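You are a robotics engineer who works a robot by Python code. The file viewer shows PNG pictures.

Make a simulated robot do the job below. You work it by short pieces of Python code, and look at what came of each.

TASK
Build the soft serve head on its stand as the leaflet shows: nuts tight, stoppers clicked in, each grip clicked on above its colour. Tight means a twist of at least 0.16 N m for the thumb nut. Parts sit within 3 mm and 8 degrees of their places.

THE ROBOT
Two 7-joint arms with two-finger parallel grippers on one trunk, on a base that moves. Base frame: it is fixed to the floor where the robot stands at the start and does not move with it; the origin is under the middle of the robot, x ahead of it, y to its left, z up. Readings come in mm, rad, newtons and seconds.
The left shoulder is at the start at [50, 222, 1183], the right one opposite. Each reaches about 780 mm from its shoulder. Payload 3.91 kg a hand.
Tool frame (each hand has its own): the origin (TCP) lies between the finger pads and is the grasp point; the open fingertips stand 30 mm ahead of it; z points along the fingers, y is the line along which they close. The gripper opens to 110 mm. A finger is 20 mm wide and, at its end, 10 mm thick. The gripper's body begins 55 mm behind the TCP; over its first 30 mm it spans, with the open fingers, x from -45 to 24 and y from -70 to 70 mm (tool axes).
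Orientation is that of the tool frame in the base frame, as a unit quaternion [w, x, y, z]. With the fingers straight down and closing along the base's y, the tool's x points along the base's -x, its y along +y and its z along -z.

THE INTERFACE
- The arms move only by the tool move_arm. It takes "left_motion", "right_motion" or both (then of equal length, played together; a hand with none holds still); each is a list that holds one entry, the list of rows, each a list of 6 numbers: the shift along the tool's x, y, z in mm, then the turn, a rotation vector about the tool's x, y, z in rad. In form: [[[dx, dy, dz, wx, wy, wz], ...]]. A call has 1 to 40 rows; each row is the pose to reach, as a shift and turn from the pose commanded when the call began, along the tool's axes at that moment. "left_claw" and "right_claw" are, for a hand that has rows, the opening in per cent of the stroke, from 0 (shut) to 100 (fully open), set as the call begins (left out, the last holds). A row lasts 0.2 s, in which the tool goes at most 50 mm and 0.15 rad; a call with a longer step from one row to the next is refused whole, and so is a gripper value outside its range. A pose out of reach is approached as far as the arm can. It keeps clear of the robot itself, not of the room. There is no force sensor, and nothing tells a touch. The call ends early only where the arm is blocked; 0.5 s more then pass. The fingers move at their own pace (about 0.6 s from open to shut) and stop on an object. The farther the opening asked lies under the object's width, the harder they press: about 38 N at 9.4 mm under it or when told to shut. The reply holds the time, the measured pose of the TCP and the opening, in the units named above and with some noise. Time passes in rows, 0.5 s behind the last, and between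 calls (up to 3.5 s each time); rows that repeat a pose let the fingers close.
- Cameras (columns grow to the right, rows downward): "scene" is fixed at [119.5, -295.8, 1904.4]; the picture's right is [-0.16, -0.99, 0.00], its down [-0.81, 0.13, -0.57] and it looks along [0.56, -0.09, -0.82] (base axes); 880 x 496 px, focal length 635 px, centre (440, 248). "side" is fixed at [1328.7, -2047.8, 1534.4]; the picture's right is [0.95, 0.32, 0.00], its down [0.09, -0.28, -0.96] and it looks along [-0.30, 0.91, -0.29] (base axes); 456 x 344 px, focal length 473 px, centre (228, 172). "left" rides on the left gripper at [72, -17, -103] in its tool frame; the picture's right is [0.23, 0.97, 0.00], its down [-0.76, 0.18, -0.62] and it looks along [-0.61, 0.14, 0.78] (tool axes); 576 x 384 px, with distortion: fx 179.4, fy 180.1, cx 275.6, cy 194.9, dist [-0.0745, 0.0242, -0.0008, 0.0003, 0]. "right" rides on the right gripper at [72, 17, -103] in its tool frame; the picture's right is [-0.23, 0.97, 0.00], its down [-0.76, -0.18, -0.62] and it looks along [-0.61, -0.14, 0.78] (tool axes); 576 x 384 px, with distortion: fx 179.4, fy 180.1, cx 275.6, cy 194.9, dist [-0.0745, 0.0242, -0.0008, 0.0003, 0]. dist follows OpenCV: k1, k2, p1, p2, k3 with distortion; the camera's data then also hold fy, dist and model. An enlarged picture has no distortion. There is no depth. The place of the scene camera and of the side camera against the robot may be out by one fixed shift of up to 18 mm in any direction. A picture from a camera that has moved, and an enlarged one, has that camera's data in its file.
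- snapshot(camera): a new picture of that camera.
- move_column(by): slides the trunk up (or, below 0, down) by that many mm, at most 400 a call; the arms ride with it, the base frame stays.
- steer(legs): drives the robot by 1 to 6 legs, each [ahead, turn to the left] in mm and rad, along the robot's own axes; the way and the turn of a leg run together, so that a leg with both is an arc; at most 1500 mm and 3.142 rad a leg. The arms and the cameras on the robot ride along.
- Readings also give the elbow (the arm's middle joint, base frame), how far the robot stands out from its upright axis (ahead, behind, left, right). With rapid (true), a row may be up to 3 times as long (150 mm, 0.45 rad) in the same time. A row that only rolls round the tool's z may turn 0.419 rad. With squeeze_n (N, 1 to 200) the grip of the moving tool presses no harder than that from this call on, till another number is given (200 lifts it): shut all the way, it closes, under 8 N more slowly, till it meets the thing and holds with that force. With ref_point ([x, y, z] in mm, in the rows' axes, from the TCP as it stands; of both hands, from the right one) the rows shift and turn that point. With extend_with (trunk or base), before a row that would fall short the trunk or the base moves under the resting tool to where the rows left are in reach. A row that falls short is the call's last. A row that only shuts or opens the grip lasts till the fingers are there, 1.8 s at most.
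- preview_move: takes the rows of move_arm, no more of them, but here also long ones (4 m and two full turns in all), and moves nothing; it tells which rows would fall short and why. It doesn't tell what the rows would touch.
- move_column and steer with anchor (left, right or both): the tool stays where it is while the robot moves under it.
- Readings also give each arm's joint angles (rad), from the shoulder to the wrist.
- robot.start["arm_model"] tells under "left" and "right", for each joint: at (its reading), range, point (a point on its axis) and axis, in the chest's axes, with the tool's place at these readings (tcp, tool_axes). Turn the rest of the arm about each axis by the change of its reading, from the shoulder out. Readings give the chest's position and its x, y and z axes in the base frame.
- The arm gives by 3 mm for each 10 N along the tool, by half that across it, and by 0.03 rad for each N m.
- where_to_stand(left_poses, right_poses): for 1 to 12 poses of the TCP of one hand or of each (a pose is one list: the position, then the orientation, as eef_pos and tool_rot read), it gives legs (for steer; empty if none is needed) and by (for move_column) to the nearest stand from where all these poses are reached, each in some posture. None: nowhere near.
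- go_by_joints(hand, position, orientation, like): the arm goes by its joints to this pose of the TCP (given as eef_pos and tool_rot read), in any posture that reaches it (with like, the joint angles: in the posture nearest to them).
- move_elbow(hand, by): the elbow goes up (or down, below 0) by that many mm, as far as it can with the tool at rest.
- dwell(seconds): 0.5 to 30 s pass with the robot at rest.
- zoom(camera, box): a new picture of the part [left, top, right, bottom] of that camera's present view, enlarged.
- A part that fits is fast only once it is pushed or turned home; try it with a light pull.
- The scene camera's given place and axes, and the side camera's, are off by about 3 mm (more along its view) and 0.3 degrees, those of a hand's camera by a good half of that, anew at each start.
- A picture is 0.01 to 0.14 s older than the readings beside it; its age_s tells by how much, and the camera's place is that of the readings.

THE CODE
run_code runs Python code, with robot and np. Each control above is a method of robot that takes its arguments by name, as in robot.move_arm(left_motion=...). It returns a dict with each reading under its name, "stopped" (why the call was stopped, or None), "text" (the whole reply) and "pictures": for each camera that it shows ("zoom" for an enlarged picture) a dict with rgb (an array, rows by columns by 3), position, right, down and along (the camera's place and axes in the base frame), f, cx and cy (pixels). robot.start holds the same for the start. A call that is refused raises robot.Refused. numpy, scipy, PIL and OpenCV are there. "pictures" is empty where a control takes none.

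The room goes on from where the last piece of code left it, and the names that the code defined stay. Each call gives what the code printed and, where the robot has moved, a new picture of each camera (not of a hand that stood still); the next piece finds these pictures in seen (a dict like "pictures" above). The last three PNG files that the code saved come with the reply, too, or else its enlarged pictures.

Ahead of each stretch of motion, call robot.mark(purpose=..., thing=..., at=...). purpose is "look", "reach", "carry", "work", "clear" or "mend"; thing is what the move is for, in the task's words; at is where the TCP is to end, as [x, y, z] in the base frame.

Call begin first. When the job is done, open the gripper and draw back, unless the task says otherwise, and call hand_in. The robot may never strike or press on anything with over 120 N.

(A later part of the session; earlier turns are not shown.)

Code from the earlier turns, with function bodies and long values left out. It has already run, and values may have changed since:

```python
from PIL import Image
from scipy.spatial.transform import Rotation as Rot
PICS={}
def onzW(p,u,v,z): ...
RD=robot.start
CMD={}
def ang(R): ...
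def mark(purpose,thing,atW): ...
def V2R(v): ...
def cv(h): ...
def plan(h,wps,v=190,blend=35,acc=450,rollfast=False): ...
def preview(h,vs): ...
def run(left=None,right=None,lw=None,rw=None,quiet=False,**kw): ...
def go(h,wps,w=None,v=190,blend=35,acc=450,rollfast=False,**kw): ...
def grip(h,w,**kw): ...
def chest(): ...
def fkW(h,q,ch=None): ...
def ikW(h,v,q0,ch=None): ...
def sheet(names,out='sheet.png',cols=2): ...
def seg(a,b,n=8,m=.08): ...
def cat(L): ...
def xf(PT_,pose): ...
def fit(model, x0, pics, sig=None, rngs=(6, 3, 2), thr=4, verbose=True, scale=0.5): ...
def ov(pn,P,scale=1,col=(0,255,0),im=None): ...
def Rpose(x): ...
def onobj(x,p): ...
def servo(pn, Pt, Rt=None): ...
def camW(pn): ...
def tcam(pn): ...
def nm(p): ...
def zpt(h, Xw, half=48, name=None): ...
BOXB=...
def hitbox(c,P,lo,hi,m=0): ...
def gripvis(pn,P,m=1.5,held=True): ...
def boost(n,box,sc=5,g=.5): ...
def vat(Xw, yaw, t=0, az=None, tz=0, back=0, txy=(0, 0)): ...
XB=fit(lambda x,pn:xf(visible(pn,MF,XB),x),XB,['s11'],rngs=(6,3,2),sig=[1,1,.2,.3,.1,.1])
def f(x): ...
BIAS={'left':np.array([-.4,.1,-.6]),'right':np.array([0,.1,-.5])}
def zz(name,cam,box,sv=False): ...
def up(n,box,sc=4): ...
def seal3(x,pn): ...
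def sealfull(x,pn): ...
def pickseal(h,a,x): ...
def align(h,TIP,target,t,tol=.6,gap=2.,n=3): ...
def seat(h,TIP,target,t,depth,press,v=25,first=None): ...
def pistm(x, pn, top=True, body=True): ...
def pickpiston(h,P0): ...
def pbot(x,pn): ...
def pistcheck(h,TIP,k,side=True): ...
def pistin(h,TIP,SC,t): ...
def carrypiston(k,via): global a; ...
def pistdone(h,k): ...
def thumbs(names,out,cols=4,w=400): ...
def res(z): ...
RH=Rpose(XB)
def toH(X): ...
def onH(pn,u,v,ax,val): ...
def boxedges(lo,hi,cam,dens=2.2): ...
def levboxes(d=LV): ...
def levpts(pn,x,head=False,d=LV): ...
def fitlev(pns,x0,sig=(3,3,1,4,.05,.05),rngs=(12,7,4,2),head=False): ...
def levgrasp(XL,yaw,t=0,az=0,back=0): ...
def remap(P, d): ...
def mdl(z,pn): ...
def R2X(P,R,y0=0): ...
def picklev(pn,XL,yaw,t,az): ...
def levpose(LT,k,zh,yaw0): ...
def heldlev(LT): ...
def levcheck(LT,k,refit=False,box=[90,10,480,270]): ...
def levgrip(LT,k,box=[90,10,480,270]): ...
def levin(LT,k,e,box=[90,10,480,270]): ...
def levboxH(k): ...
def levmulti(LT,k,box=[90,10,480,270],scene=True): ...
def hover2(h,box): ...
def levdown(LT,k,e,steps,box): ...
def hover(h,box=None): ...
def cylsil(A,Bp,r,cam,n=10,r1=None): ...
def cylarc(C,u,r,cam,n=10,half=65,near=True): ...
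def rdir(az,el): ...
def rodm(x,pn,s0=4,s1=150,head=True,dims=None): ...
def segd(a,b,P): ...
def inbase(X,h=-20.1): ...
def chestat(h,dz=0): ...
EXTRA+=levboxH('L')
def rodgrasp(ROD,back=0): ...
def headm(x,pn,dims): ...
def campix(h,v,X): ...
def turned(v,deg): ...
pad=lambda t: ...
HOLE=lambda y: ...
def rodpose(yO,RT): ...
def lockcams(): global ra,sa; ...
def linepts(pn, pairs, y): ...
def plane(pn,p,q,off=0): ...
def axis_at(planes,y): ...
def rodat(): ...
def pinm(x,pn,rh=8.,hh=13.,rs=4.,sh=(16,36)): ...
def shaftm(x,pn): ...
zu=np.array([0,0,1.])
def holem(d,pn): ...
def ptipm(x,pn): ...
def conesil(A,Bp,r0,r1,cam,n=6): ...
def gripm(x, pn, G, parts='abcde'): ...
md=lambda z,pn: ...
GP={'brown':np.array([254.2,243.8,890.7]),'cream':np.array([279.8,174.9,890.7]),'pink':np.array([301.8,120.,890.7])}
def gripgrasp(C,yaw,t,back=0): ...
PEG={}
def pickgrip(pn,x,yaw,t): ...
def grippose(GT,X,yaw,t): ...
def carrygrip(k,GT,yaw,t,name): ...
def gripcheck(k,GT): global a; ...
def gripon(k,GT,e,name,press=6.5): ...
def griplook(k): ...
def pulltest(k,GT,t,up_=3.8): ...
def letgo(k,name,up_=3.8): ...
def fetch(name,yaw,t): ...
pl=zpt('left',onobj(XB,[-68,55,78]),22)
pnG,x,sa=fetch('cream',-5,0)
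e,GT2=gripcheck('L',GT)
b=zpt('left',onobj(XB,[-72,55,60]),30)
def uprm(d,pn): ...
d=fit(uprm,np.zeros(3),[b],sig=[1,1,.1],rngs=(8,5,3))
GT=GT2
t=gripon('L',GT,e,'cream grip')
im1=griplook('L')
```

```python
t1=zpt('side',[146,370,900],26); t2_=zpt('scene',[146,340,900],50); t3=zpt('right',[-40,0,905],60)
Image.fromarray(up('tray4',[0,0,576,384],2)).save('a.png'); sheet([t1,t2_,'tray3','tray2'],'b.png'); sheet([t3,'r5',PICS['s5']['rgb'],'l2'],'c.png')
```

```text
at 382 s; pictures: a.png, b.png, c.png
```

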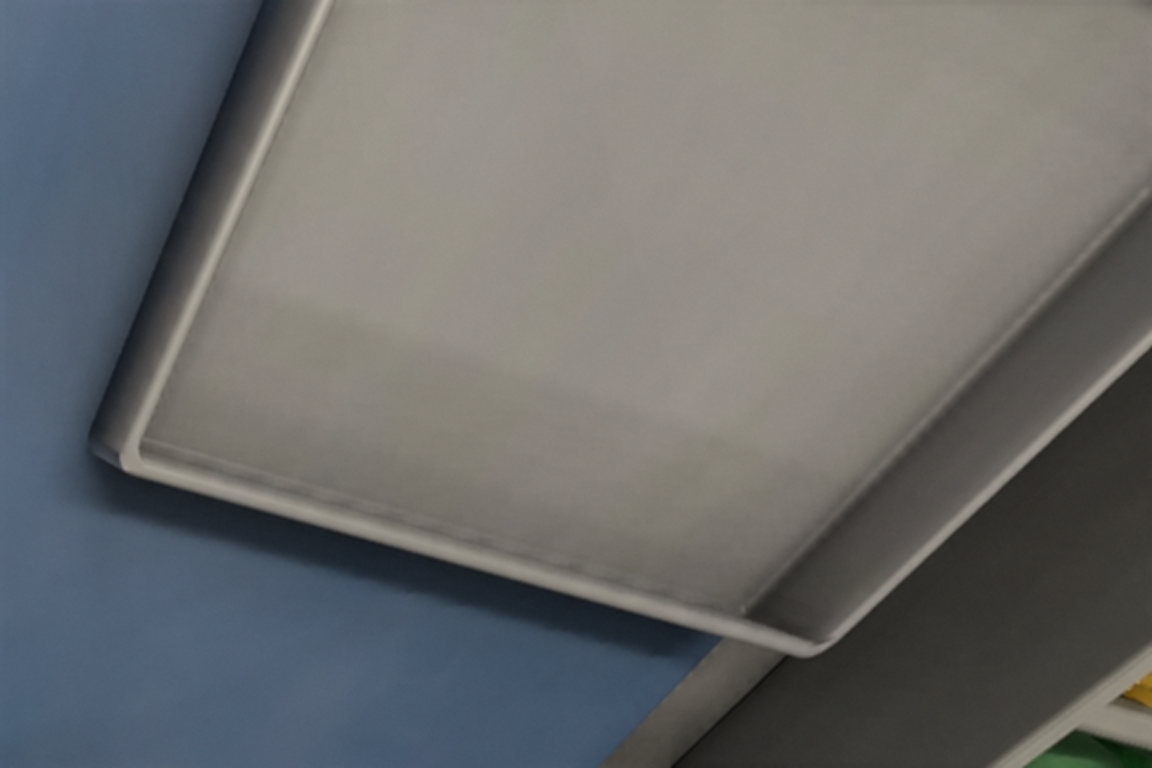

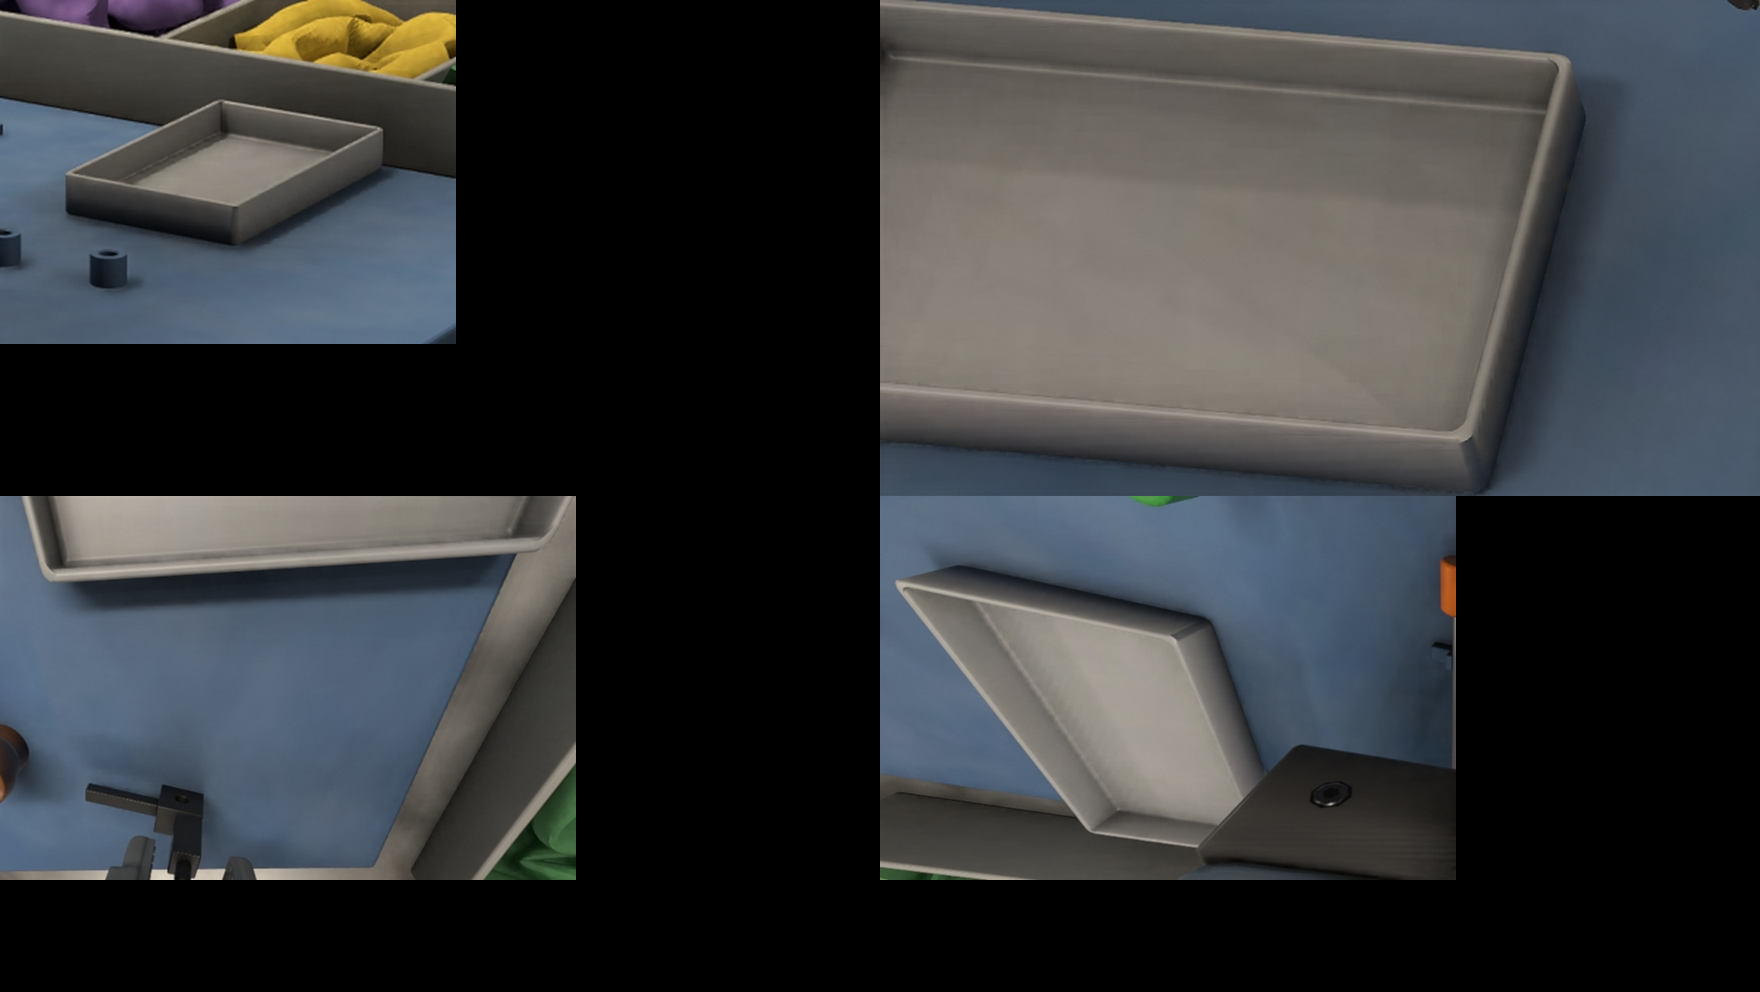

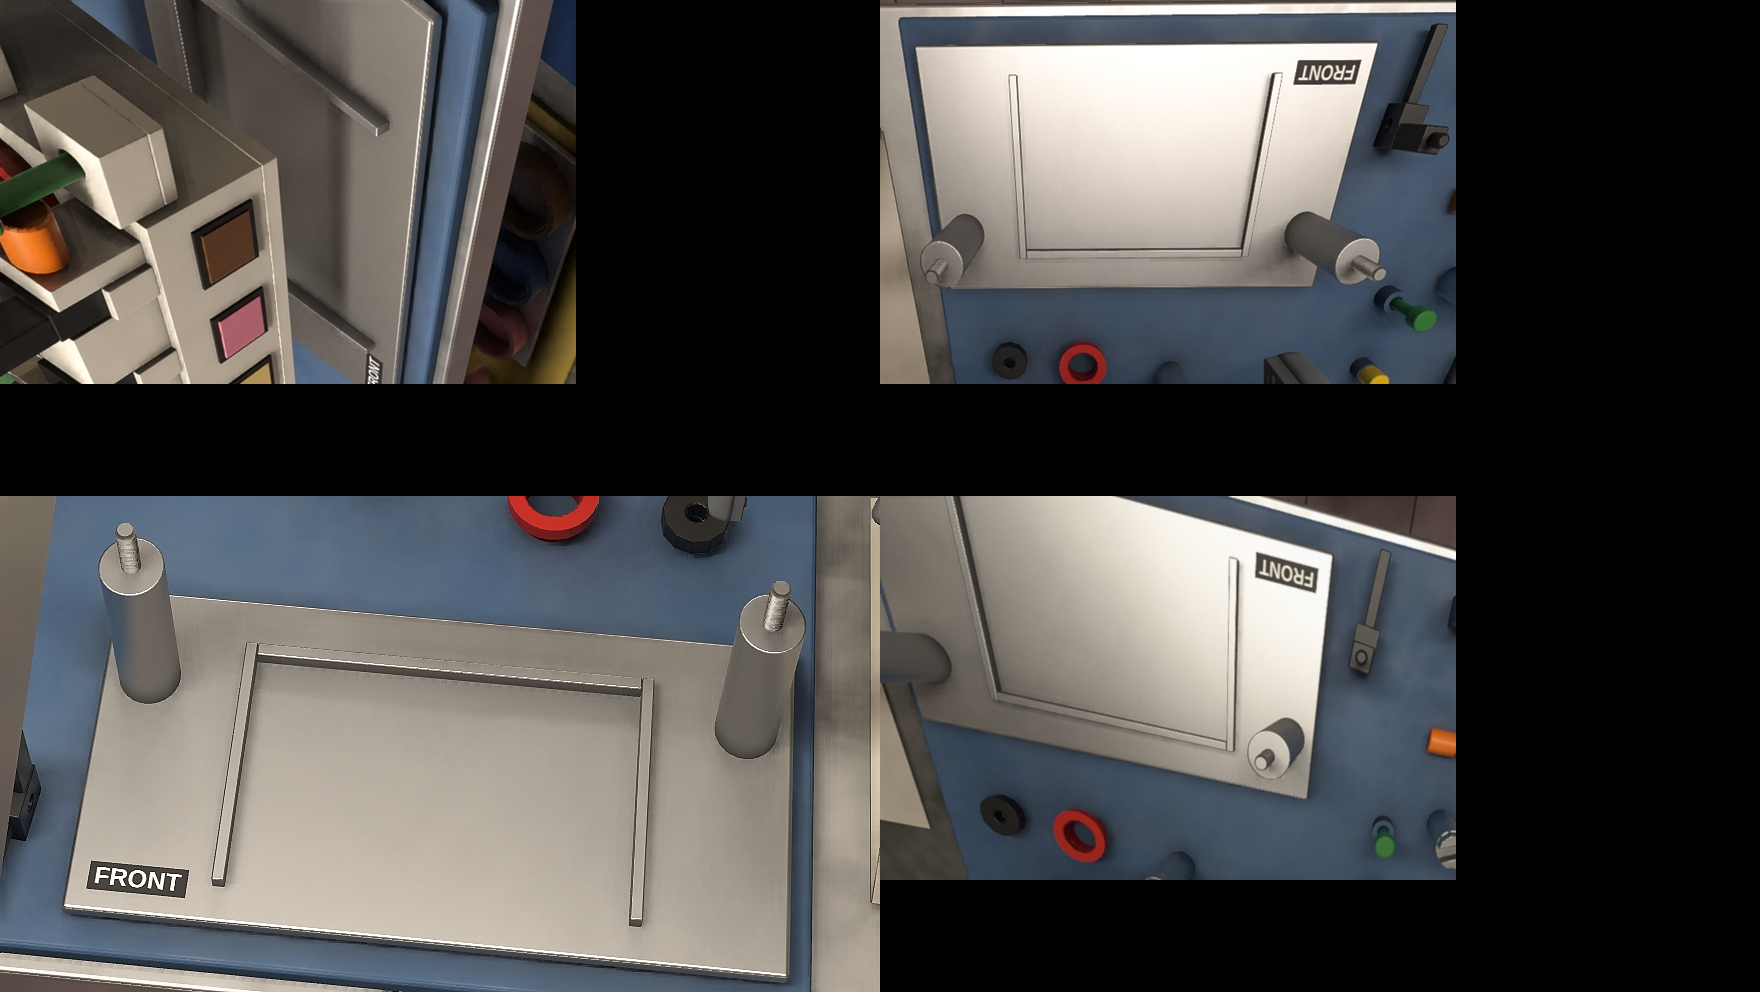

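```python
def traypts(pn,x,D,inner=True,dens=7,occl=True):
    hx,hy,H,tw=D; x=np.r_[x,0,0][:6]; c=(camW(pn)-x[:3])@Rpose(x); L=[]
    for ax,h,o in((0,hx,hy),(1,hy,hx)):
        for s in(1,-1):
            def sg(d,z):
                a=np.zeros(3); a[ax]=s*d; a[2]=z; b=a.copy(); a[1-ax]=-o+5; b[1-ax]=o-5; return seg(a,b,int(2*o/dens),.01)
            facing=s*c[ax]>h
            if facing: L+=[sg(h,.3),sg(h-tw,H)] if inner else [sg(h,.3)]
            else: L.append(sg(h,H-.3))
    P,T=cat(L)
    if occl: ok=gripvis(pn,xf((P,T),x)[0],held=False); P,T=P[ok],T[ok]
    return P,T
print(onzW(t2_,1570-880,58,909),onzW(t2_,1470-880,445,909),onzW(t2_,1488-880,492,890.7),onzW('tray4',810/2,657/2,909),onzW('tray4',125/2,470/2,909),onzW('tray4',88/2,448/2,890.7))
pl=['tray4','tray3','tray2',t2_,t1]
md=lambda z,pn:xf(traypts(pn,[146,371,890.7,0],[48,80,19,3],occl=False) if 0 else traym(z,pn),[z[0]+z[7+2*pl.index(pn)],z[1]+z[8+2*pl.index(pn)],890.7,z[2]])
D0=np.array([48,79.5,19,3.])
M0={pn:traypts(pn,[146,371,890.7,0],D0,occl=pn in('tray2',)) for pn in pl}
def traym(z,pn):
    P,T=M0[pn]; Q=P.copy(); D=z[3:7]
    for ax in(0,1):
        k=np.isclose(abs(P[:,ax]),D0[ax]); Q[k,ax]=np.sign(P[k,ax])*D[ax]
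        k=np.isclose(abs(P[:,ax]),D0[ax]-D0[3]); Q[k,ax]=np.sign(P[k,ax])*(D[ax]-D[3])
    Q[P[:,2]>10,2]+=D[2]-D0[2]; return Q,T
z=fit(md,np.r_[146,371,0,D0,np.zeros(10)],pl,sig=[4,4,2,2,2,2,1]+[.7]*10,rngs=(12,8,5,3,2))
sheet([ov(p,md(z,p)[0]) for p in pl],cols=3)
```

```text
[195.54 293.93 909.  ] [ 96.15 292.8  909.  ] [ 95.85 292.29 890.7 ] [194.13 452.54 909.  ] [194.89 294.46 909.  ] [194.38 292.87 890.7 ]
fit [144.74 371.6    0.26  49.82  80.06  20.93   2.11   0.17  -0.28   0.61   1.79  -1.31  -0.02  -0.21   0.79  -0.06  -0.43] | tray4 45/83 med 0.11; tray3 23/70 med 0.20; tray2 61/66 med 0.15; s_321 73/105 med 0.20; s_320 52/105 med 0.29
at 382 s; pictures: none, as the robot has not moved
```

```python
TD=z[3:7].copy(); XT=np.array([z[0],z[1]+.5,890.7,z[2]])
# rails from the earlier scene picture, in the head's frame
def railm(z,pn):
    cx,cy,hw,xb,xe,zt,xp=z; L=[]
    for s in(1,-1):
        for o in(0,5): L.append(seg([xe+3,cy+s*(hw+o),zt],[xb-3,cy+s*(hw+o),zt],14,.02))
        L.append(seg([xe,cy+s*(hw+1),zt],[xe,cy+s*(hw+4),zt],3,.1))
    L+=[seg([xb,-70,zt],[xb,70,zt],14),seg([xb,-70,899],[xb,70,899],14),seg([xp,-130,898.6],[xp,130,898.6],14)]
    return xf(cat(L),[0,0,0,.22])
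z=fit(railm,[0,1.5,81,12,-88,905,-104],['s5'],sig=[1,2,2,3,3,1,3],rngs=(6,4,2)); RL=z
Image.fromarray(ov('s5',railm(z,'s5')[0],2)).save('a.png')
b0=np.array([-417.5,159.6])
def chestat(h,dz=0):
    c,A=chest(); Rz=Rot.from_euler('z',h+38.16,degrees=True).as_matrix(); return np.r_[b0+(Rz@np.r_[c[:2]-b0,0])[:2],c[2]+dz],Rz@A
def pushpose(xw,phi,w=13,z0=910.,y=1.5):
    f=np.radians(phi); return vat([xw+w/2*np.cos(f),y,z0+w/2*np.sin(f)],90.2,phi,0.2,tz=30)
path=[np.r_[96,372,1000,90,0,0],np.r_[96,372,926,90,0,0],np.r_[60,350,960,90,0,0],np.r_[-128,235,955,90,0,0],np.r_[-160,120,950,90,0,0],np.r_[-160,1.5,945,90,0,0],np.r_[-143,1.5,934,90,0,0],pushpose(-120,22),pushpose(-88,42)]
for h in(-25,-20,-12):
    ch=chestat(h); q=np.array(RD['left_joint angles']); v=turned(cv('left')+[0,0,32,0,0,0],h+38.16); print('heading',h)
    for w_ in path:
        for s in np.linspace(0,1,12)[1:]: q,e=ikW('left',v+(w_-v)*s,q,ch)
        v=w_; p=fkW('left',q,ch)[2]
        print('  ',np.round(v[:3]),np.round(q,2),round(float(e),1),'elb',np.round(p[3]),[round(min(segd(p[3],p[5],onobj(XB,[-68,y,zz_])) for zz_ in(102,110))) for y in(55,0)])
```

```text
fit [   0.      2.02   81.01   11.74  -88.79  906.1  -103.15] | s5 87/104 med 0.24
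heading -25
   [  96  372 1000] [ 2.    1.44 -2.01  1.89 -1.53  1.54 -0.7 ] 0.0 elb [-105.  579. 1198.] [362, 411]
   [ 96 372 926] [ 1.86  1.41 -2.11  1.87 -1.6   1.31 -0.69] 0.1 elb [ -97.  574. 1191.] [355, 405]
   [ 60 350 960] [ 1.93  1.46 -2.06  2.04 -1.6   1.43 -0.56] 0.1 elb [-107.  582. 1191.] [321, 372]
   [-128  235  955] [ 1.83  1.08 -2.06  2.49 -1.73  1.34  0.42] 58.5 elb [ -31.  502. 1214.] [174, 228]
   [-160  120  950] [ 1.73  0.48 -1.9   2.4  -1.66  1.3   0.77] 0.0 elb [  18.  333. 1219.] [114, 152]
   [-160.    2.  945.] [ 1.67  0.14 -1.82  1.96 -1.57  1.31  0.68] 0.2 elb [  -0.  231. 1208.] [60, 82]
   [-143.    2.  934.] [ 1.66  0.16 -1.85  1.93 -1.58  1.3   0.63] 0.0 elb [   3.  238. 1202.] [45, 66]
   [-125.    1.  940.] [ 1.77  0.   -1.95  1.99 -1.8   1.44  0.89] 0.1 elb [ -20.  197. 1235.] [77, 101]
   [-103.    1.  937.] [ 1.81 -0.17 -2.09  1.98 -1.96  1.6   1.08] 0.1 elb [ -49.  155. 1242.] [85, 112]
heading -20
   [  96  372 1000] [ 1.96  1.28 -2.01  1.82 -1.48  1.48 -0.71] 0.0 elb [-105.  578. 1214.] [362, 411]
   [ 96 372 926] [ 1.81  1.25 -2.08  1.8  -1.56  1.28 -0.69] 0.1 elb [ -96.  571. 1199.] [355, 405]
   [ 60 350 960] [ 1.89  1.29 -2.05  1.98 -1.56  1.38 -0.56] 0.1 elb [-106.  580. 1205.] [321, 372]
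   [-128  235  955] [ 1.82  0.94 -2.02  2.49 -1.7   1.32  0.39] 29.8 elb [ -40.  500. 1220.] [180, 233]
   [-160  120  950] [ 1.73  0.4  -1.88  2.33 -1.64  1.29  0.7 ] 0.0 elb [   2.  345. 1220.] [114, 152]
   [-160.    2.  945.] [ 1.67  0.05 -1.81  1.89 -1.55  1.32  0.61] 0.2 elb [ -16.  241. 1207.] [65, 84]
   [-143.    2.  934.] [ 1.65  0.07 -1.83  1.86 -1.57  1.3   0.56] 0.0 elb [ -13.  248. 1201.] [49, 69]
   [-125.    1.  940.] [ 1.77 -0.08 -1.94  1.93 -1.79  1.42  0.82] 0.1 elb [ -35.  209. 1235.] [83, 106]
   [-103.    1.  937.] [ 1.82 -0.25 -2.08  1.92 -1.96  1.56  1.02] 0.1 elb [ -63.  169. 1243.] [94, 120]
heading -12
   [  96  372 1000] [ 1.9   1.03 -1.99  1.7  -1.42  1.42 -0.74] 0.0 elb [-111.  570. 1230.] [362, 411]
   [ 96 372 926] [ 1.76  1.   -2.04  1.67 -1.5   1.25 -0.73] 0.1 elb [-101.  563. 1206.] [355, 405]
   [ 60 350 960] [ 1.84  1.04 -2.03  1.86 -1.5   1.32 -0.58] 0.0 elb [-111.  572. 1219.] [321, 372]
   [-128  235  955] [ 1.81  0.75 -1.99  2.45 -1.65  1.28  0.32] 0.0 elb [ -61.  503. 1230.] [190, 243]
   [-160  120  950] [ 1.73  0.26 -1.87  2.22 -1.6   1.28  0.58] 0.0 elb [ -26.  361. 1224.] [114, 152]
   [-160.    2.  945.] [ 1.67 -0.1  -1.81  1.78 -1.52  1.31  0.5 ] 0.2 elb [ -44.  256. 1208.] [72, 88]
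   [-143.    2.  934.] [ 1.65 -0.08 -1.83  1.74 -1.53  1.3   0.44] 0.0 elb [ -42.  261. 1201.] [57, 72]
   [-125.    1.  940.] [ 1.79 -0.21 -1.93  1.83 -1.77  1.37  0.72] 0.1 elb [ -62.  227. 1237.] [94, 114]
   [-103.    1.  937.] [ 1.84 -0.37 -2.07  1.83 -1.97  1.49  0.93] 0.1 elb [ -89.  188. 1247.] [109, 132]
at 382 s; pictures: a.png
```

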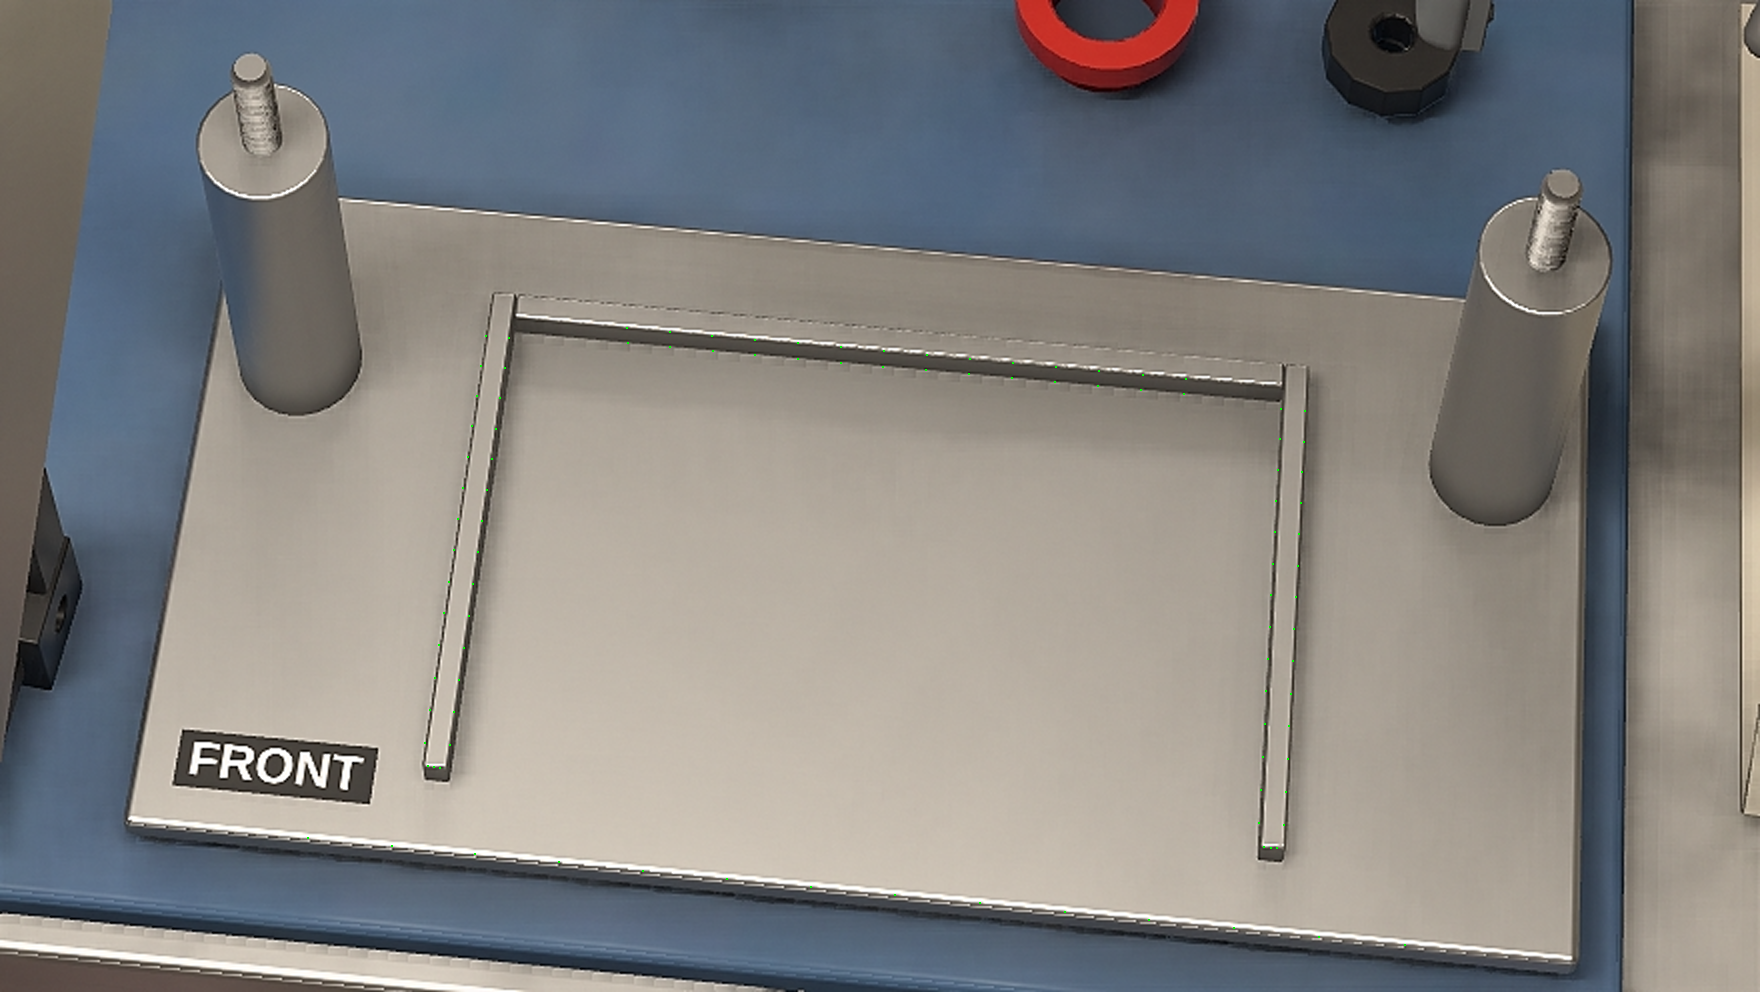

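```python
for h,dz in((-38.16,120),(-38.16,170),(-38.16,220)):
    ch=chestat(h,dz); q=np.array(RD['left_joint angles']); v=cv('left')+[0,0,32,0,0,0]; print('heading',h,dz)
    for s in np.linspace(0,1,12): q,e=ikW('left',v,q,chestat(h,dz*s))
    for w_ in path:
        for s in np.linspace(0,1,12)[1:]: q,e=ikW('left',v+(w_-v)*s,q,ch)
        v=w_; p=fkW('left',q,ch)[2]
        print('  ',np.round(v[:3]),np.round(q,2),round(float(e),1),'elb',np.round(p[3]),[round(min(segd(p[3],p[5],onobj(XB,[-68,y,zz_])) for zz_ in(102,110))) for y in(55,0)])
print(robot.start['text'][:1500]); print({k:(v if np.size(v)<10 else '') for k,v in RD.items() if k not in('pictures','arm_model','text') and not isinstance(v,dict)})
```

```text
heading -38.16 120
   [  96  372 1000] [ 1.84  1.83 -2.17  1.95 -1.77  1.28 -0.73] 0.0 elb [-102.  563. 1276.] [362, 411]
   [ 96 372 926] [ 1.76  1.66 -2.4   1.82 -1.77  0.96 -0.68] 0.2 elb [ -66.  541. 1285.] [355, 405]
   [ 60 350 960] [ 1.79  1.78 -2.31  2.04 -1.87  1.13 -0.56] 0.1 elb [ -93.  558. 1279.] [321, 372]
   [-128  235  955] [ 1.55  1.2  -2.49  2.49 -2.43  1.13  0.68] 33.8 elb [  21.  441. 1284.] [183, 237]
   [-160  120  950] [ 1.42  0.64 -2.18  2.38 -2.19  1.2   0.99] 0.0 elb [  53.  278. 1254.] [111, 152]
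   [-160.    2.  945.] [ 1.41  0.33 -2.02  1.99 -1.94  1.19  0.87] 0.3 elb [  30.  187. 1248.] [61, 77]
   [-143.    2.  934.] [ 1.4   0.36 -2.03  1.95 -1.94  1.16  0.81] 0.0 elb [  33.  196. 1246.] [47, 62]
   [-125.    1.  940.] [ 1.44  0.18 -2.14  1.98 -2.15  1.43  1.09] 0.2 elb [  11.  148. 1254.] [70, 89]
   [-103.    1.  937.] [ 1.41  0.01 -2.27  1.89 -2.26  1.68  1.24] 0.2 elb [ -20.  109. 1244.] [69, 89]
heading -38.16 170
   [  96  372 1000] [ 1.71  1.72 -2.26  1.87 -1.77  1.05 -0.7 ] 0.0 elb [ -78.  550. 1336.] [362, 411]
   [ 96 372 926] [ 1.57  1.49 -2.45  1.69 -1.72  0.71 -0.63] 0.1 elb [ -29.  509. 1337.] [355, 405]
   [ 60 350 960] [ 1.64  1.62 -2.39  1.93 -1.89  0.88 -0.48] 0.1 elb [ -58.  535. 1338.] [321, 372]
   [-128  235  955] [ 1.32  1.11 -2.42  2.42 -2.56  1.05  0.74] 0.0 elb [  28.  420. 1303.] [190, 243]
   [-160  120  950] [ 1.25  0.63 -2.18  2.24 -2.32  1.18  0.95] 0.0 elb [  43.  284. 1264.] [112, 152]
   [-160.    2.  945.] [ 1.26  0.32 -2.02  1.88 -2.06  1.17  0.82] 0.3 elb [  20.  193. 1256.] [65, 79]
   [-143.    2.  934.] [ 1.25  0.34 -2.03  1.83 -2.05  1.13  0.76] 0.0 elb [  22.  199. 1254.] [51, 64]
   [-125.    1.  940.] [ 1.28  0.18 -2.14  1.85 -2.29  1.42  1.04] 0.2 elb [   2.  157. 1256.] [73, 92]
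   [-103.    1.  937.] [ 1.24  0.03 -2.26  1.75 -2.42  1.67  1.18] 0.2 elb [ -27.  123. 1243.] [72, 96]
heading -38.16 220
   [  96  372 1000] [ 1.55  1.57 -2.31  1.76 -1.75  0.82 -0.65] 0.0 elb [ -46.  526. 1389.] [362, 411]
   [ 96 372 926] [ 1.34  1.32 -2.41  1.54 -1.64  0.51 -0.62] 0.1 elb [  -1.  474. 1368.] [355, 405]
   [ 60 350 960] [ 1.45  1.45 -2.4   1.8  -1.9   0.66 -0.38] 0.1 elb [ -22.  502. 1382.] [321, 372]
   [-128  235  955] [ 1.11  1.04 -2.31  2.25 -2.64  0.99  0.76] 0.0 elb [  23.  410. 1318.] [190, 243]
   [-160  120  950] [ 1.08  0.62 -2.13  2.09 -2.42  1.14  0.88] 0.0 elb [  28.  292. 1275.] [114, 152]
   [-160.    2.  945.] [ 1.1   0.31 -1.99  1.74 -2.16  1.14  0.75] 0.3 elb [   4.  201. 1264.] [70, 83]
   [-143.    2.  934.] [ 1.1   0.33 -2.    1.68 -2.15  1.1   0.69] 0.0 elb [   6.  206. 1264.] [56, 67]
   [-125.    1.  940.] [ 1.11  0.19 -2.11  1.7  -2.42  1.39  0.98] 0.2 elb [ -13.  170. 1261.] [79, 99]
   [-103.    1.  937.] [ 1.06  0.05 -2.23  1.57 -2.57  1.63  1.1 ] 0.2 elb [ -43.  142. 1246.] [82, 106]
time: 0.0
left_eef_pos: [437.5, 49.0, 1241.8]
left_tool_rot: [0.002, 0.0, 1.0, 0.0]
left_width: 109.7
left_joint angles: [2.19, 0.271, -1.648, 1.29, -1.016, 1.817, -2.075]
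left_elbow: [286.8, 282.8, 1353.8]
right_eef_pos: [362.5, -292.2, 1230.0]
right_tool_rot: [0.0, 0.001, 1.0, 0.0]
right_width: 109.6
right_joint angles: [-0.265, 2.281, 0.672, 1.785, -0.833, 1.681, -2.545]
right_elbow: [119.7, -440.2, 1373.9]
trunk travel left (down, up): [-425.0, 57.0]
robot x, y, heading: [1.1, -0.3, -0.003]
stands out: [483.0, 293.0, 346.0, 514.0]
chest position: [0.5, 0.4, 1182.7]
chest axes: [[1.0, 0.0, 0.0], [0.0, 1.0, 0.0], [0.0, 0.0, 1.0]]
{'stopped': None, 'time': 382.4, 'left_eef_pos': [547.4, -309.1, 1135.4], 'left_tool_rot': [-0.001, 0.131, 0.991, -0.003], 'left_width': 25.5, 'left_joint angles': [2.126, 0.759, -1.682, 2.082, -1.089, 1.611, -1.166], 'left_elbow': [712.3, -73.0, 1301.8], 'right_eef_pos': [252.1, -564.4, 1071.3], 'right_tool_rot': [-0.227, 0.84, -0.485, 0.084], 'right_width': 35.7, 'right_joint angles': [2.033, 1.326, -1.895, 2.026, -1.019, 1.346, 0.775], 'right_elbow': [-87.6, -530.7, 1217.7], 'trunk travel left (down, up)': [-425.0, 58.0], 'robot x, y, heading': [235.7, -120.2, -0.926], 'stands out': [465.0, 293.0, 474.0, 571.0], 'chest position': [234.9, -122.8, 1182.6], 'chest axes': [[0.6008, -0.7994, -0.0003], [0.7994, 0.6008, -0.0001], [0.0003, -0.0001, 1.0]], 'stopped in leg 2': "the robot was blocked (the scanner: something stands in the base's way); the commanded pose is now the measured one", "right joints allow a turn about the tool's z of": [2.269, -3.84], "left joints allow a turn about the tool's z of": [1.92, -4.538]}
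at 382 s; pictures: none, as the robot has not moved
```

```python
def elbowup(q,v,by,ch=None):
    q=np.array(q,float); z0=fkW('left',q,ch)[2][3][2]
    for i in range(200):
        def f(q):
            P,R,p=fkW('left',q,ch); return P,R,p[3][2]
        P,R,ze=f(q)
        if ze-z0>=by: break
        J=[];g=[]
        for j in range(7):
            d=np.zeros(7); d[j]=1e-4; P2,R2,z2=f(q+d); J.append(np.r_[(P2-P)/300,ang(R2@R.T)]/1e-4); g.append((z2-ze)/1e-4)
        n=np.linalg.svd(np.array(J).T)[2][-1]; n*=np.sign(n@np.array(g)); q,e=ikW('left',v,q+n*.02,ch)
    return q
path=[np.r_[40,250,1160,60,0,0],np.r_[96,372,1000,90,0,0],np.r_[96,372,926,90,0,0],np.r_[90,368,990,90,0,0],np.r_[20,240,1176,90,0,0],np.r_[-192,20,1178,90,0,0],np.r_[-194,1.5,1050,90,0,0],np.r_[-194,1.5,946,90,0,0],np.r_[-160,1.5,945,90,0,0],np.r_[-143,1.5,934,90,0,0],pushpose(-120,22),pushpose(-88,42)]
for at,by in((7,120),(2,100)):
    q=np.array(RD['left_joint angles']); v=cv('left')+[0,0,32,0,0,0]; print('elbow up at',at)
    for i,w_ in enumerate(path):
        for s in np.linspace(0,1,12)[1:]: q,e=ikW('left',v+(w_-v)*s,q)
        v=w_
        if i==at: q=elbowup(q,v,by)
        p=fkW('left',q)[2]
        print('  ',np.round(v[:3]),np.round(q,2),round(float(e),1),'elb',np.round(p[3]),[round(min(segd(p[3],p[5],onobj(XB,[-68,y,zz_])) for zz_ in(102,110))) for y in(55,0)])
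preview('left',plan('left',[cv('left')+[0,0,32,0,0,0]]+path,v=250,blend=10))
```

```text
elbow up at 7
   [  40  250 1160] [ 2.39  1.43 -1.82  2.08 -1.18  1.99 -0.7 ] 2.7 elb [ -25.  502. 1224.] [320, 356]
   [  96  372 1000] [ 2.22  1.91 -2.03  2.02 -1.69  1.81 -0.76] 0.0 elb [-111.  563. 1125.] [362, 411]
   [ 96 372 926] [ 2.16  1.93 -2.23  2.   -1.79  1.56 -0.77] 0.1 elb [-118.  566. 1122.] [355, 405]
   [ 90 368 990] [ 2.21  1.92 -2.06  2.05 -1.7   1.78 -0.74] 0.1 elb [-114.  564. 1123.] [354, 403]
   [  20  240 1176] [ 2.51  1.38 -1.89  2.11 -1.09  1.99 -0.1 ] 0.9 elb [ -23.  496. 1240.] [320, 354]
   [-192   20 1178] [ 2.46  0.39 -1.74  2.04 -0.75  1.41  0.6 ] 0.0 elb [ -41.  264. 1401.] [272, 278]
   [-194.    2. 1050.] [ 2.29  0.24 -1.96  2.17 -1.04  1.07  0.75] 0.0 elb [ -31.  201. 1369.] [175, 174]
   [-194.    2.  946.] [ 2.58 -0.38 -2.49  2.18 -0.23  0.31  0.05] 0.2 elb [-193.  107. 1405.] [139, 128]
   [-160.    2.  945.] [ 2.49 -0.26 -2.55  2.15 -0.5   0.35  0.19] 4.6 elb [-148.  118. 1399.] [111, 97]
   [-143.    2.  934.] [ 2.37 -0.13 -2.55  2.13 -0.86  0.43  0.44] 0.4 elb [-101.  127. 1381.] [89, 76]
   [-125.    1.  940.] [ 2.49 -0.38 -2.5   2.17 -1.28  0.53  1.04] 0.3 elb [-177.   95. 1389.] [137, 129]
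   [-103.    1.  937.] [ 2.27 -0.38 -2.41  2.14 -1.62  1.06  1.38] 0.2 elb [-146.   69. 1346.] [147, 145]
elbow up at 2
   [  40  250 1160] [ 2.39  1.43 -1.82  2.08 -1.18  1.99 -0.7 ] 2.7 elb [ -25.  502. 1224.] [320, 356]
   [  96  372 1000] [ 2.22  1.91 -2.03  2.02 -1.69  1.81 -0.76] 0.0 elb [-111.  563. 1125.] [362, 411]
   [ 96 372 926] [ 0.94  1.84 -1.31  2.   -1.57  1.19 -0.73] 0.1 elb [ -97.  558. 1223.] [355, 405]
   [ 90 368 990] [ 1.01  1.91 -1.16  2.05 -1.47  1.38 -0.73] 0.1 elb [-114.  566. 1232.] [354, 403]
   [  20  240 1176] [ 2.28  1.39 -1.64  2.11 -1.1   1.99 -0.08] 12.6 elb [ -17.  492. 1230.] [320, 354]
   [-192   20 1178] [ 2.3   0.4  -1.59  2.04 -0.84  1.52  0.71] 0.0 elb [ -15.  248. 1371.] [261, 273]
   [-194.    2. 1050.] [ 2.12  0.29 -1.82  2.17 -1.16  1.23  0.84] 0.3 elb [  -2.  198. 1329.] [163, 169]
   [-194.    2.  946.] [ 1.94  0.19 -2.05  2.18 -1.48  1.04  0.98] 0.2 elb [   2.  157. 1280.] [89, 102]
   [-160.    2.  945.] [ 1.94  0.28 -2.09  2.15 -1.47  1.04  0.85] 0.0 elb [  15.  181. 1278.] [71, 81]
   [-143.    2.  934.] [ 1.92  0.31 -2.12  2.13 -1.5   1.03  0.8 ] 0.0 elb [  21.  188. 1271.] [55, 64]
   [-125.    1.  940.] [ 2.02  0.08 -2.18  2.17 -1.68  1.2   1.12] 0.2 elb [ -22.  137. 1302.] [92, 102]
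   [-103.    1.  937.] [ 2.03 -0.15 -2.29  2.14 -1.78  1.39  1.33] 0.2 elb [ -68.   88. 1300.] [108, 114]
preview left every row is in reach
at 382 s; pictures: scene, side
```

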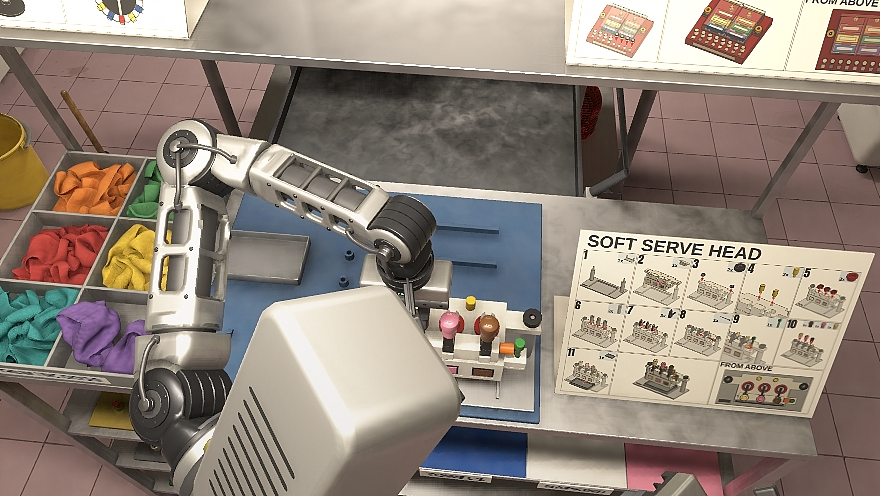

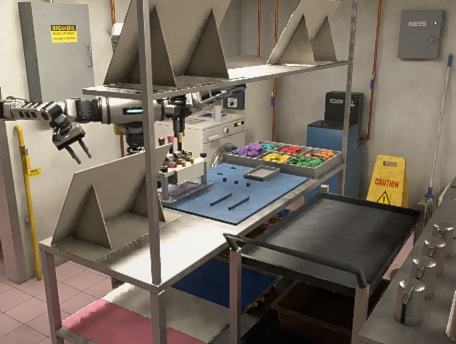

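```python
letgo('L','cream grip')
def traygrasp(XT,back=0): return np.r_[onobj(np.r_[XT,0,0][:6],[-TD[0]+1.2,0,35.8+back]),90+XT[3],0,0]
vg=traygrasp(XT); vh=traygrasp(XT,28); vh[:3]-=BIAS['left']; c=cv('left'); mark('reach','drip tray',vg[:3])
tr=plan('left',[c+[0,0,36,0,0,0],np.r_[-35,150,1160,20,0,0],np.r_[vh[0]-8,vh[1]-12,1020,85,0,0],vh],blend=[10,50,35,0],v=[110,220,240,130])
preview('left',tr+[vg]); run(left=tr)
pnT=nm('l'); zz(pnT,'left',[60,10,380,223]); M_=traypts(pnT,XT,TD,dens=4)
x=fit(lambda x,pn:xf(M_,np.r_[x[:2],890.7,x[2]]),XT[[0,1,3]],[pnT],sig=[3,3,1],rngs=(8,5,3,2))
d_=zpt('side',HOLE(0)+[0,0,30],42); r_=zpt('right',HOLE(0)+[0,0,30],70)
sheet([ov(pnT,xf(M_,np.r_[x[:2],890.7,x[2]])[0]),d_,r_],'b.png')
```

```text
preview left every row is in reach
left W [ 96.52 372.3  953.2 ] err [-0.01 -0.08 -0.6 ] rot err(deg) [-0.25  0.05 -0.13] w 39.0 q [ 2.05  1.9  -2.06  2.01 -1.72  1.59 -0.76] elb [-116.  565. 1138.] chest z 1183.7 t 387.5
fit [145.46 372.32   0.21] | l_323 95/98 med 0.14
at 388 s; pictures: scene, left, side, b.png
```

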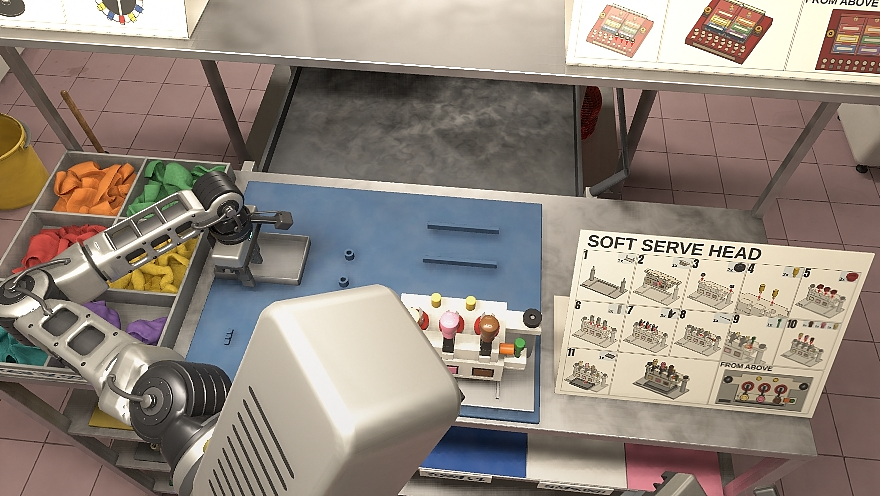

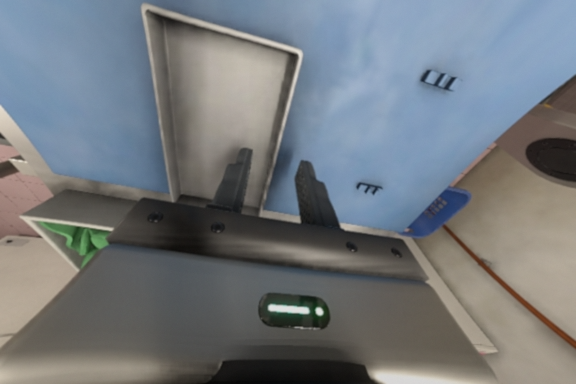

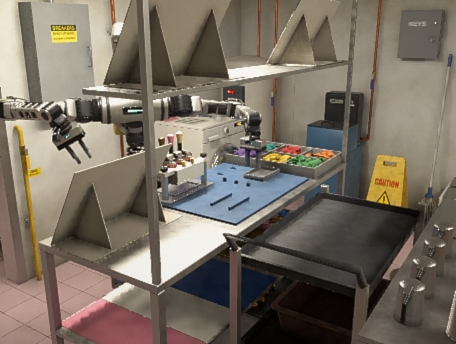

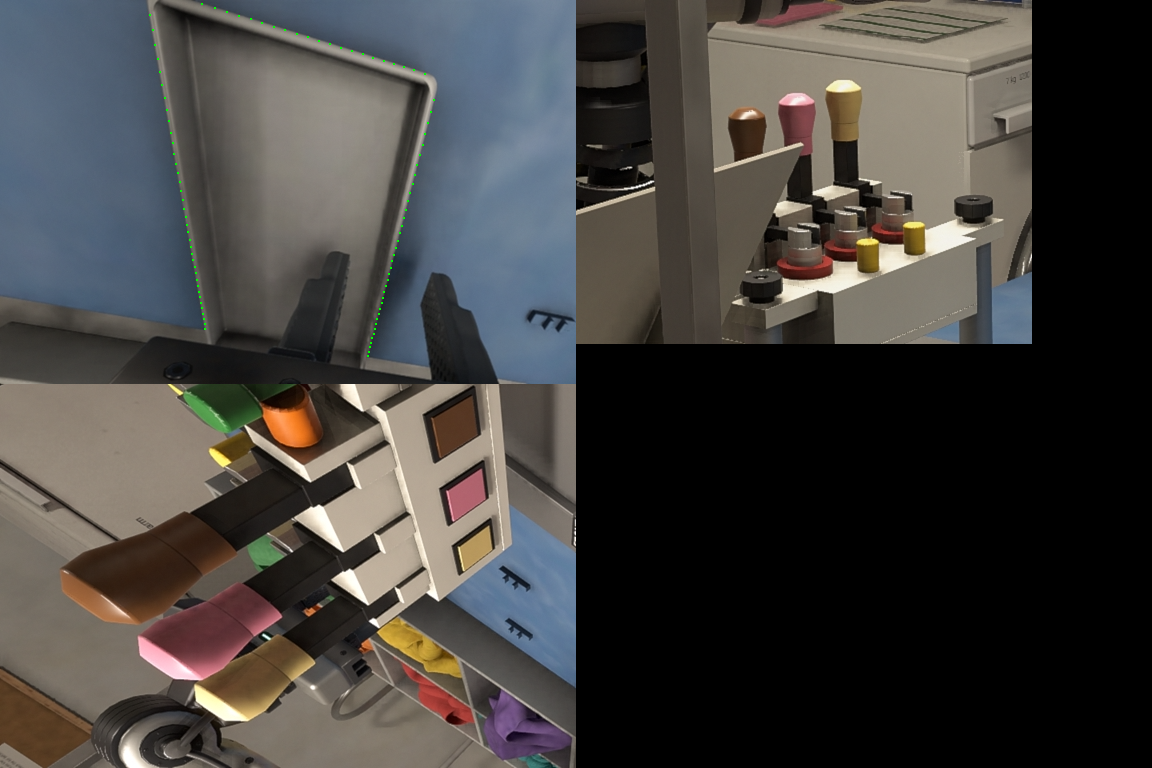

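```python
XT=np.r_[x[:2],890.7,x[2]]; v=traygrasp(XT); vg=servo(pnT,v[:3],V2R(v)); print(vg-cv('left'))
go('left',[vg],w=16,v=70); grip('left',0,squeeze_n=200)
def fittray(x0,sig,box=[60,0,400,227],rngs=(8,5,3,2),head=False):
    b=nm('l'); zz(b,'left',box); x0=np.r_[x0,0,0][:6]; P_,T_=traypts(b,x0,TD,dens=4)
    if head:
        Ph=toH(xf((P_,T_),x0)[0]); ch=toH(camW(b)); ok=np.ones(len(P_),bool)
        for lo,hi in BOXB+EXTRA: ok&=~hitbox(ch,Ph,lo,hi,2)
        P_,T_=P_[ok],T_[ok]
    x=fit(lambda x,pn:xf((P_,T_),x),x0,[b],sig=sig,rngs=rngs); P,R=tcam(b)
    return x,((x[:3]-P)@R,R.T@Rpose(x)),ov(b,xf((P_,T_),x)[0]),b
x,TT,im,b=fittray(XT,(2,2,.3,1,.3,.3)); print(TT)
d_=zpt('side',[130,372,915],26); sheet([im,d_],'b.png')
```

```text
[  0.02  -0.07 -26.57  -0.05   0.     0.19]
left W [ 96.36 371.74 928.1 ] err [-0.18 -0.57  0.87] rot err(deg) [-0.37  0.14 -0.08] w 15.4 q [ 2.    1.89 -2.13  1.99 -1.75  1.5  -0.76] elb [-113.  566. 1141.] chest z 1183.7 t 388.5
left W [ 96.2  372.73 926.7 ] err [-0.34  0.42 -0.53] rot err(deg) [ 0.04  0.11 -0.01] w 1.9 q [ 2.    1.89 -2.13  1.99 -1.75  1.5  -0.75] elb [-113.  567. 1142.] chest z 1183.6 t 389.0
fit [144.57 372.83 891.09   0.12  -0.04  -0.09] | l_326 67/71 med 0.07
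(array([ -0.63, -48.38,  35.47]), array([[ 0., -1., -0.],
       [-1., -0.,  0.],
       [-0.,  0., -1.]]))
at 389 s; pictures: scene, left, side, b.png
```

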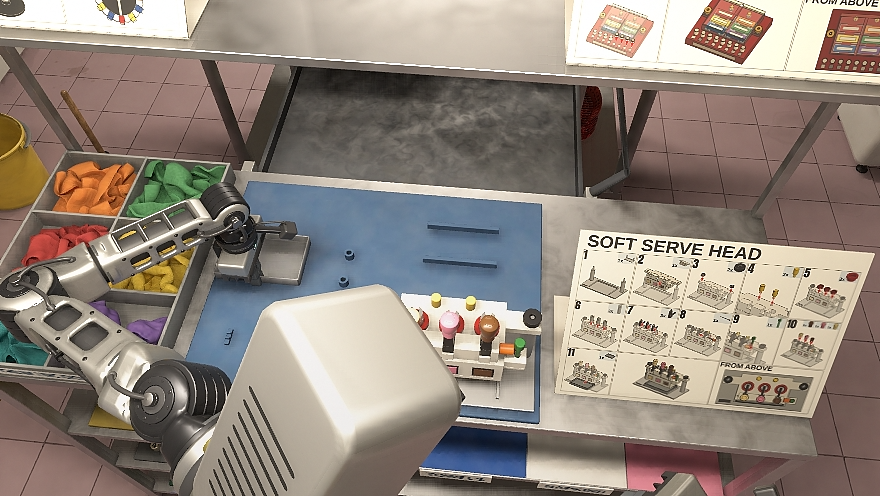

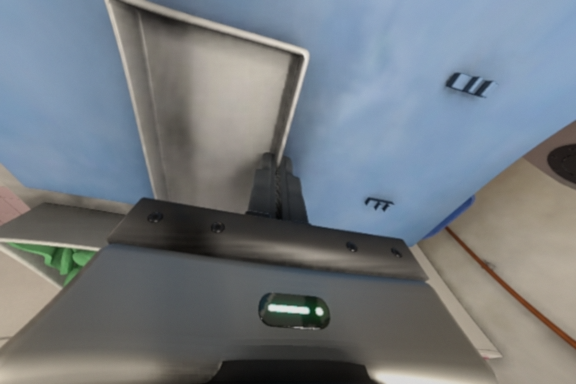

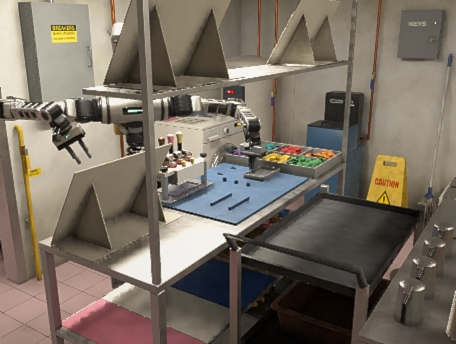

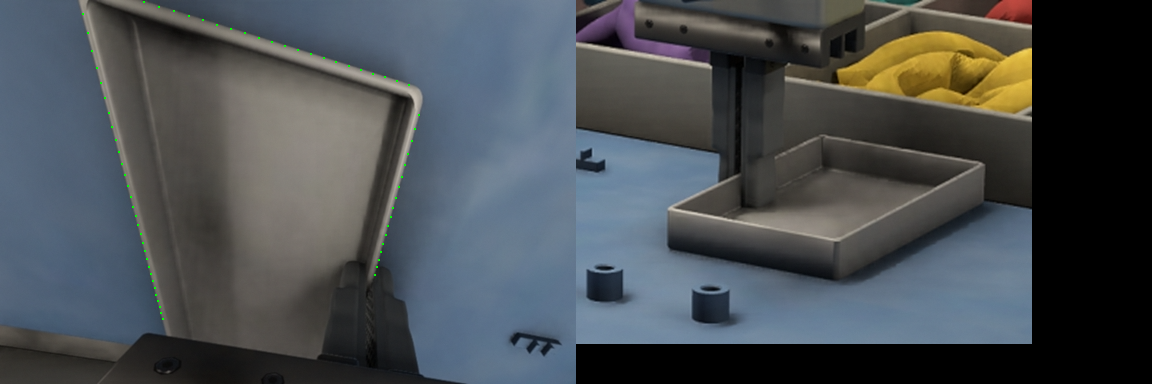

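```python
mark('carry','drip tray',[-143,2,934.5]); c=cv('left')
go('left',[c+[0,0,35,0,0,0],np.r_[78,350,1020,c[3:]]],v=[70,130],blend=[15,0])
b=zpt('left',CMD['left'][0],50); P,R=tcam(b); x0=R2X(P+R@TT[0],R@TT[1])
x,TT2,im,b=fittray(x0,(1,1,1.5,1,2,3),rngs=(12,8,5,3)); print(x0,TT2)
d_=zpt('side',x[:3]+[0,0,20],28); sheet([im,ov(d_,xf(traypts(d_,x,TD,occl=False),x)[0])],'b.png')
```

```text
left W [  77.36  349.33 1019.3 ] err [-0.64 -0.67 -0.7 ] rot err(deg) [ 0.18  0.3  -0.01] w 1.9 q [ 2.1   1.86 -1.89  2.1  -1.6   1.81 -0.63] elb [-106.  564. 1144.] chest z 1181.5 t 390.6
fit [126.99 350.86 981.43   0.26  -0.11   2.36] | l_329 67/71 med 0.10
[125.25 350.88 983.43   0.33   0.1   -0.02] (array([ -0.6 , -50.13,  37.46]), array([[ 0.  , -1.  , -0.01],
       [-1.  , -0.  , -0.04],
       [ 0.04,  0.01, -1.  ]]))
at 391 s; pictures: scene, left, side, b.png
```

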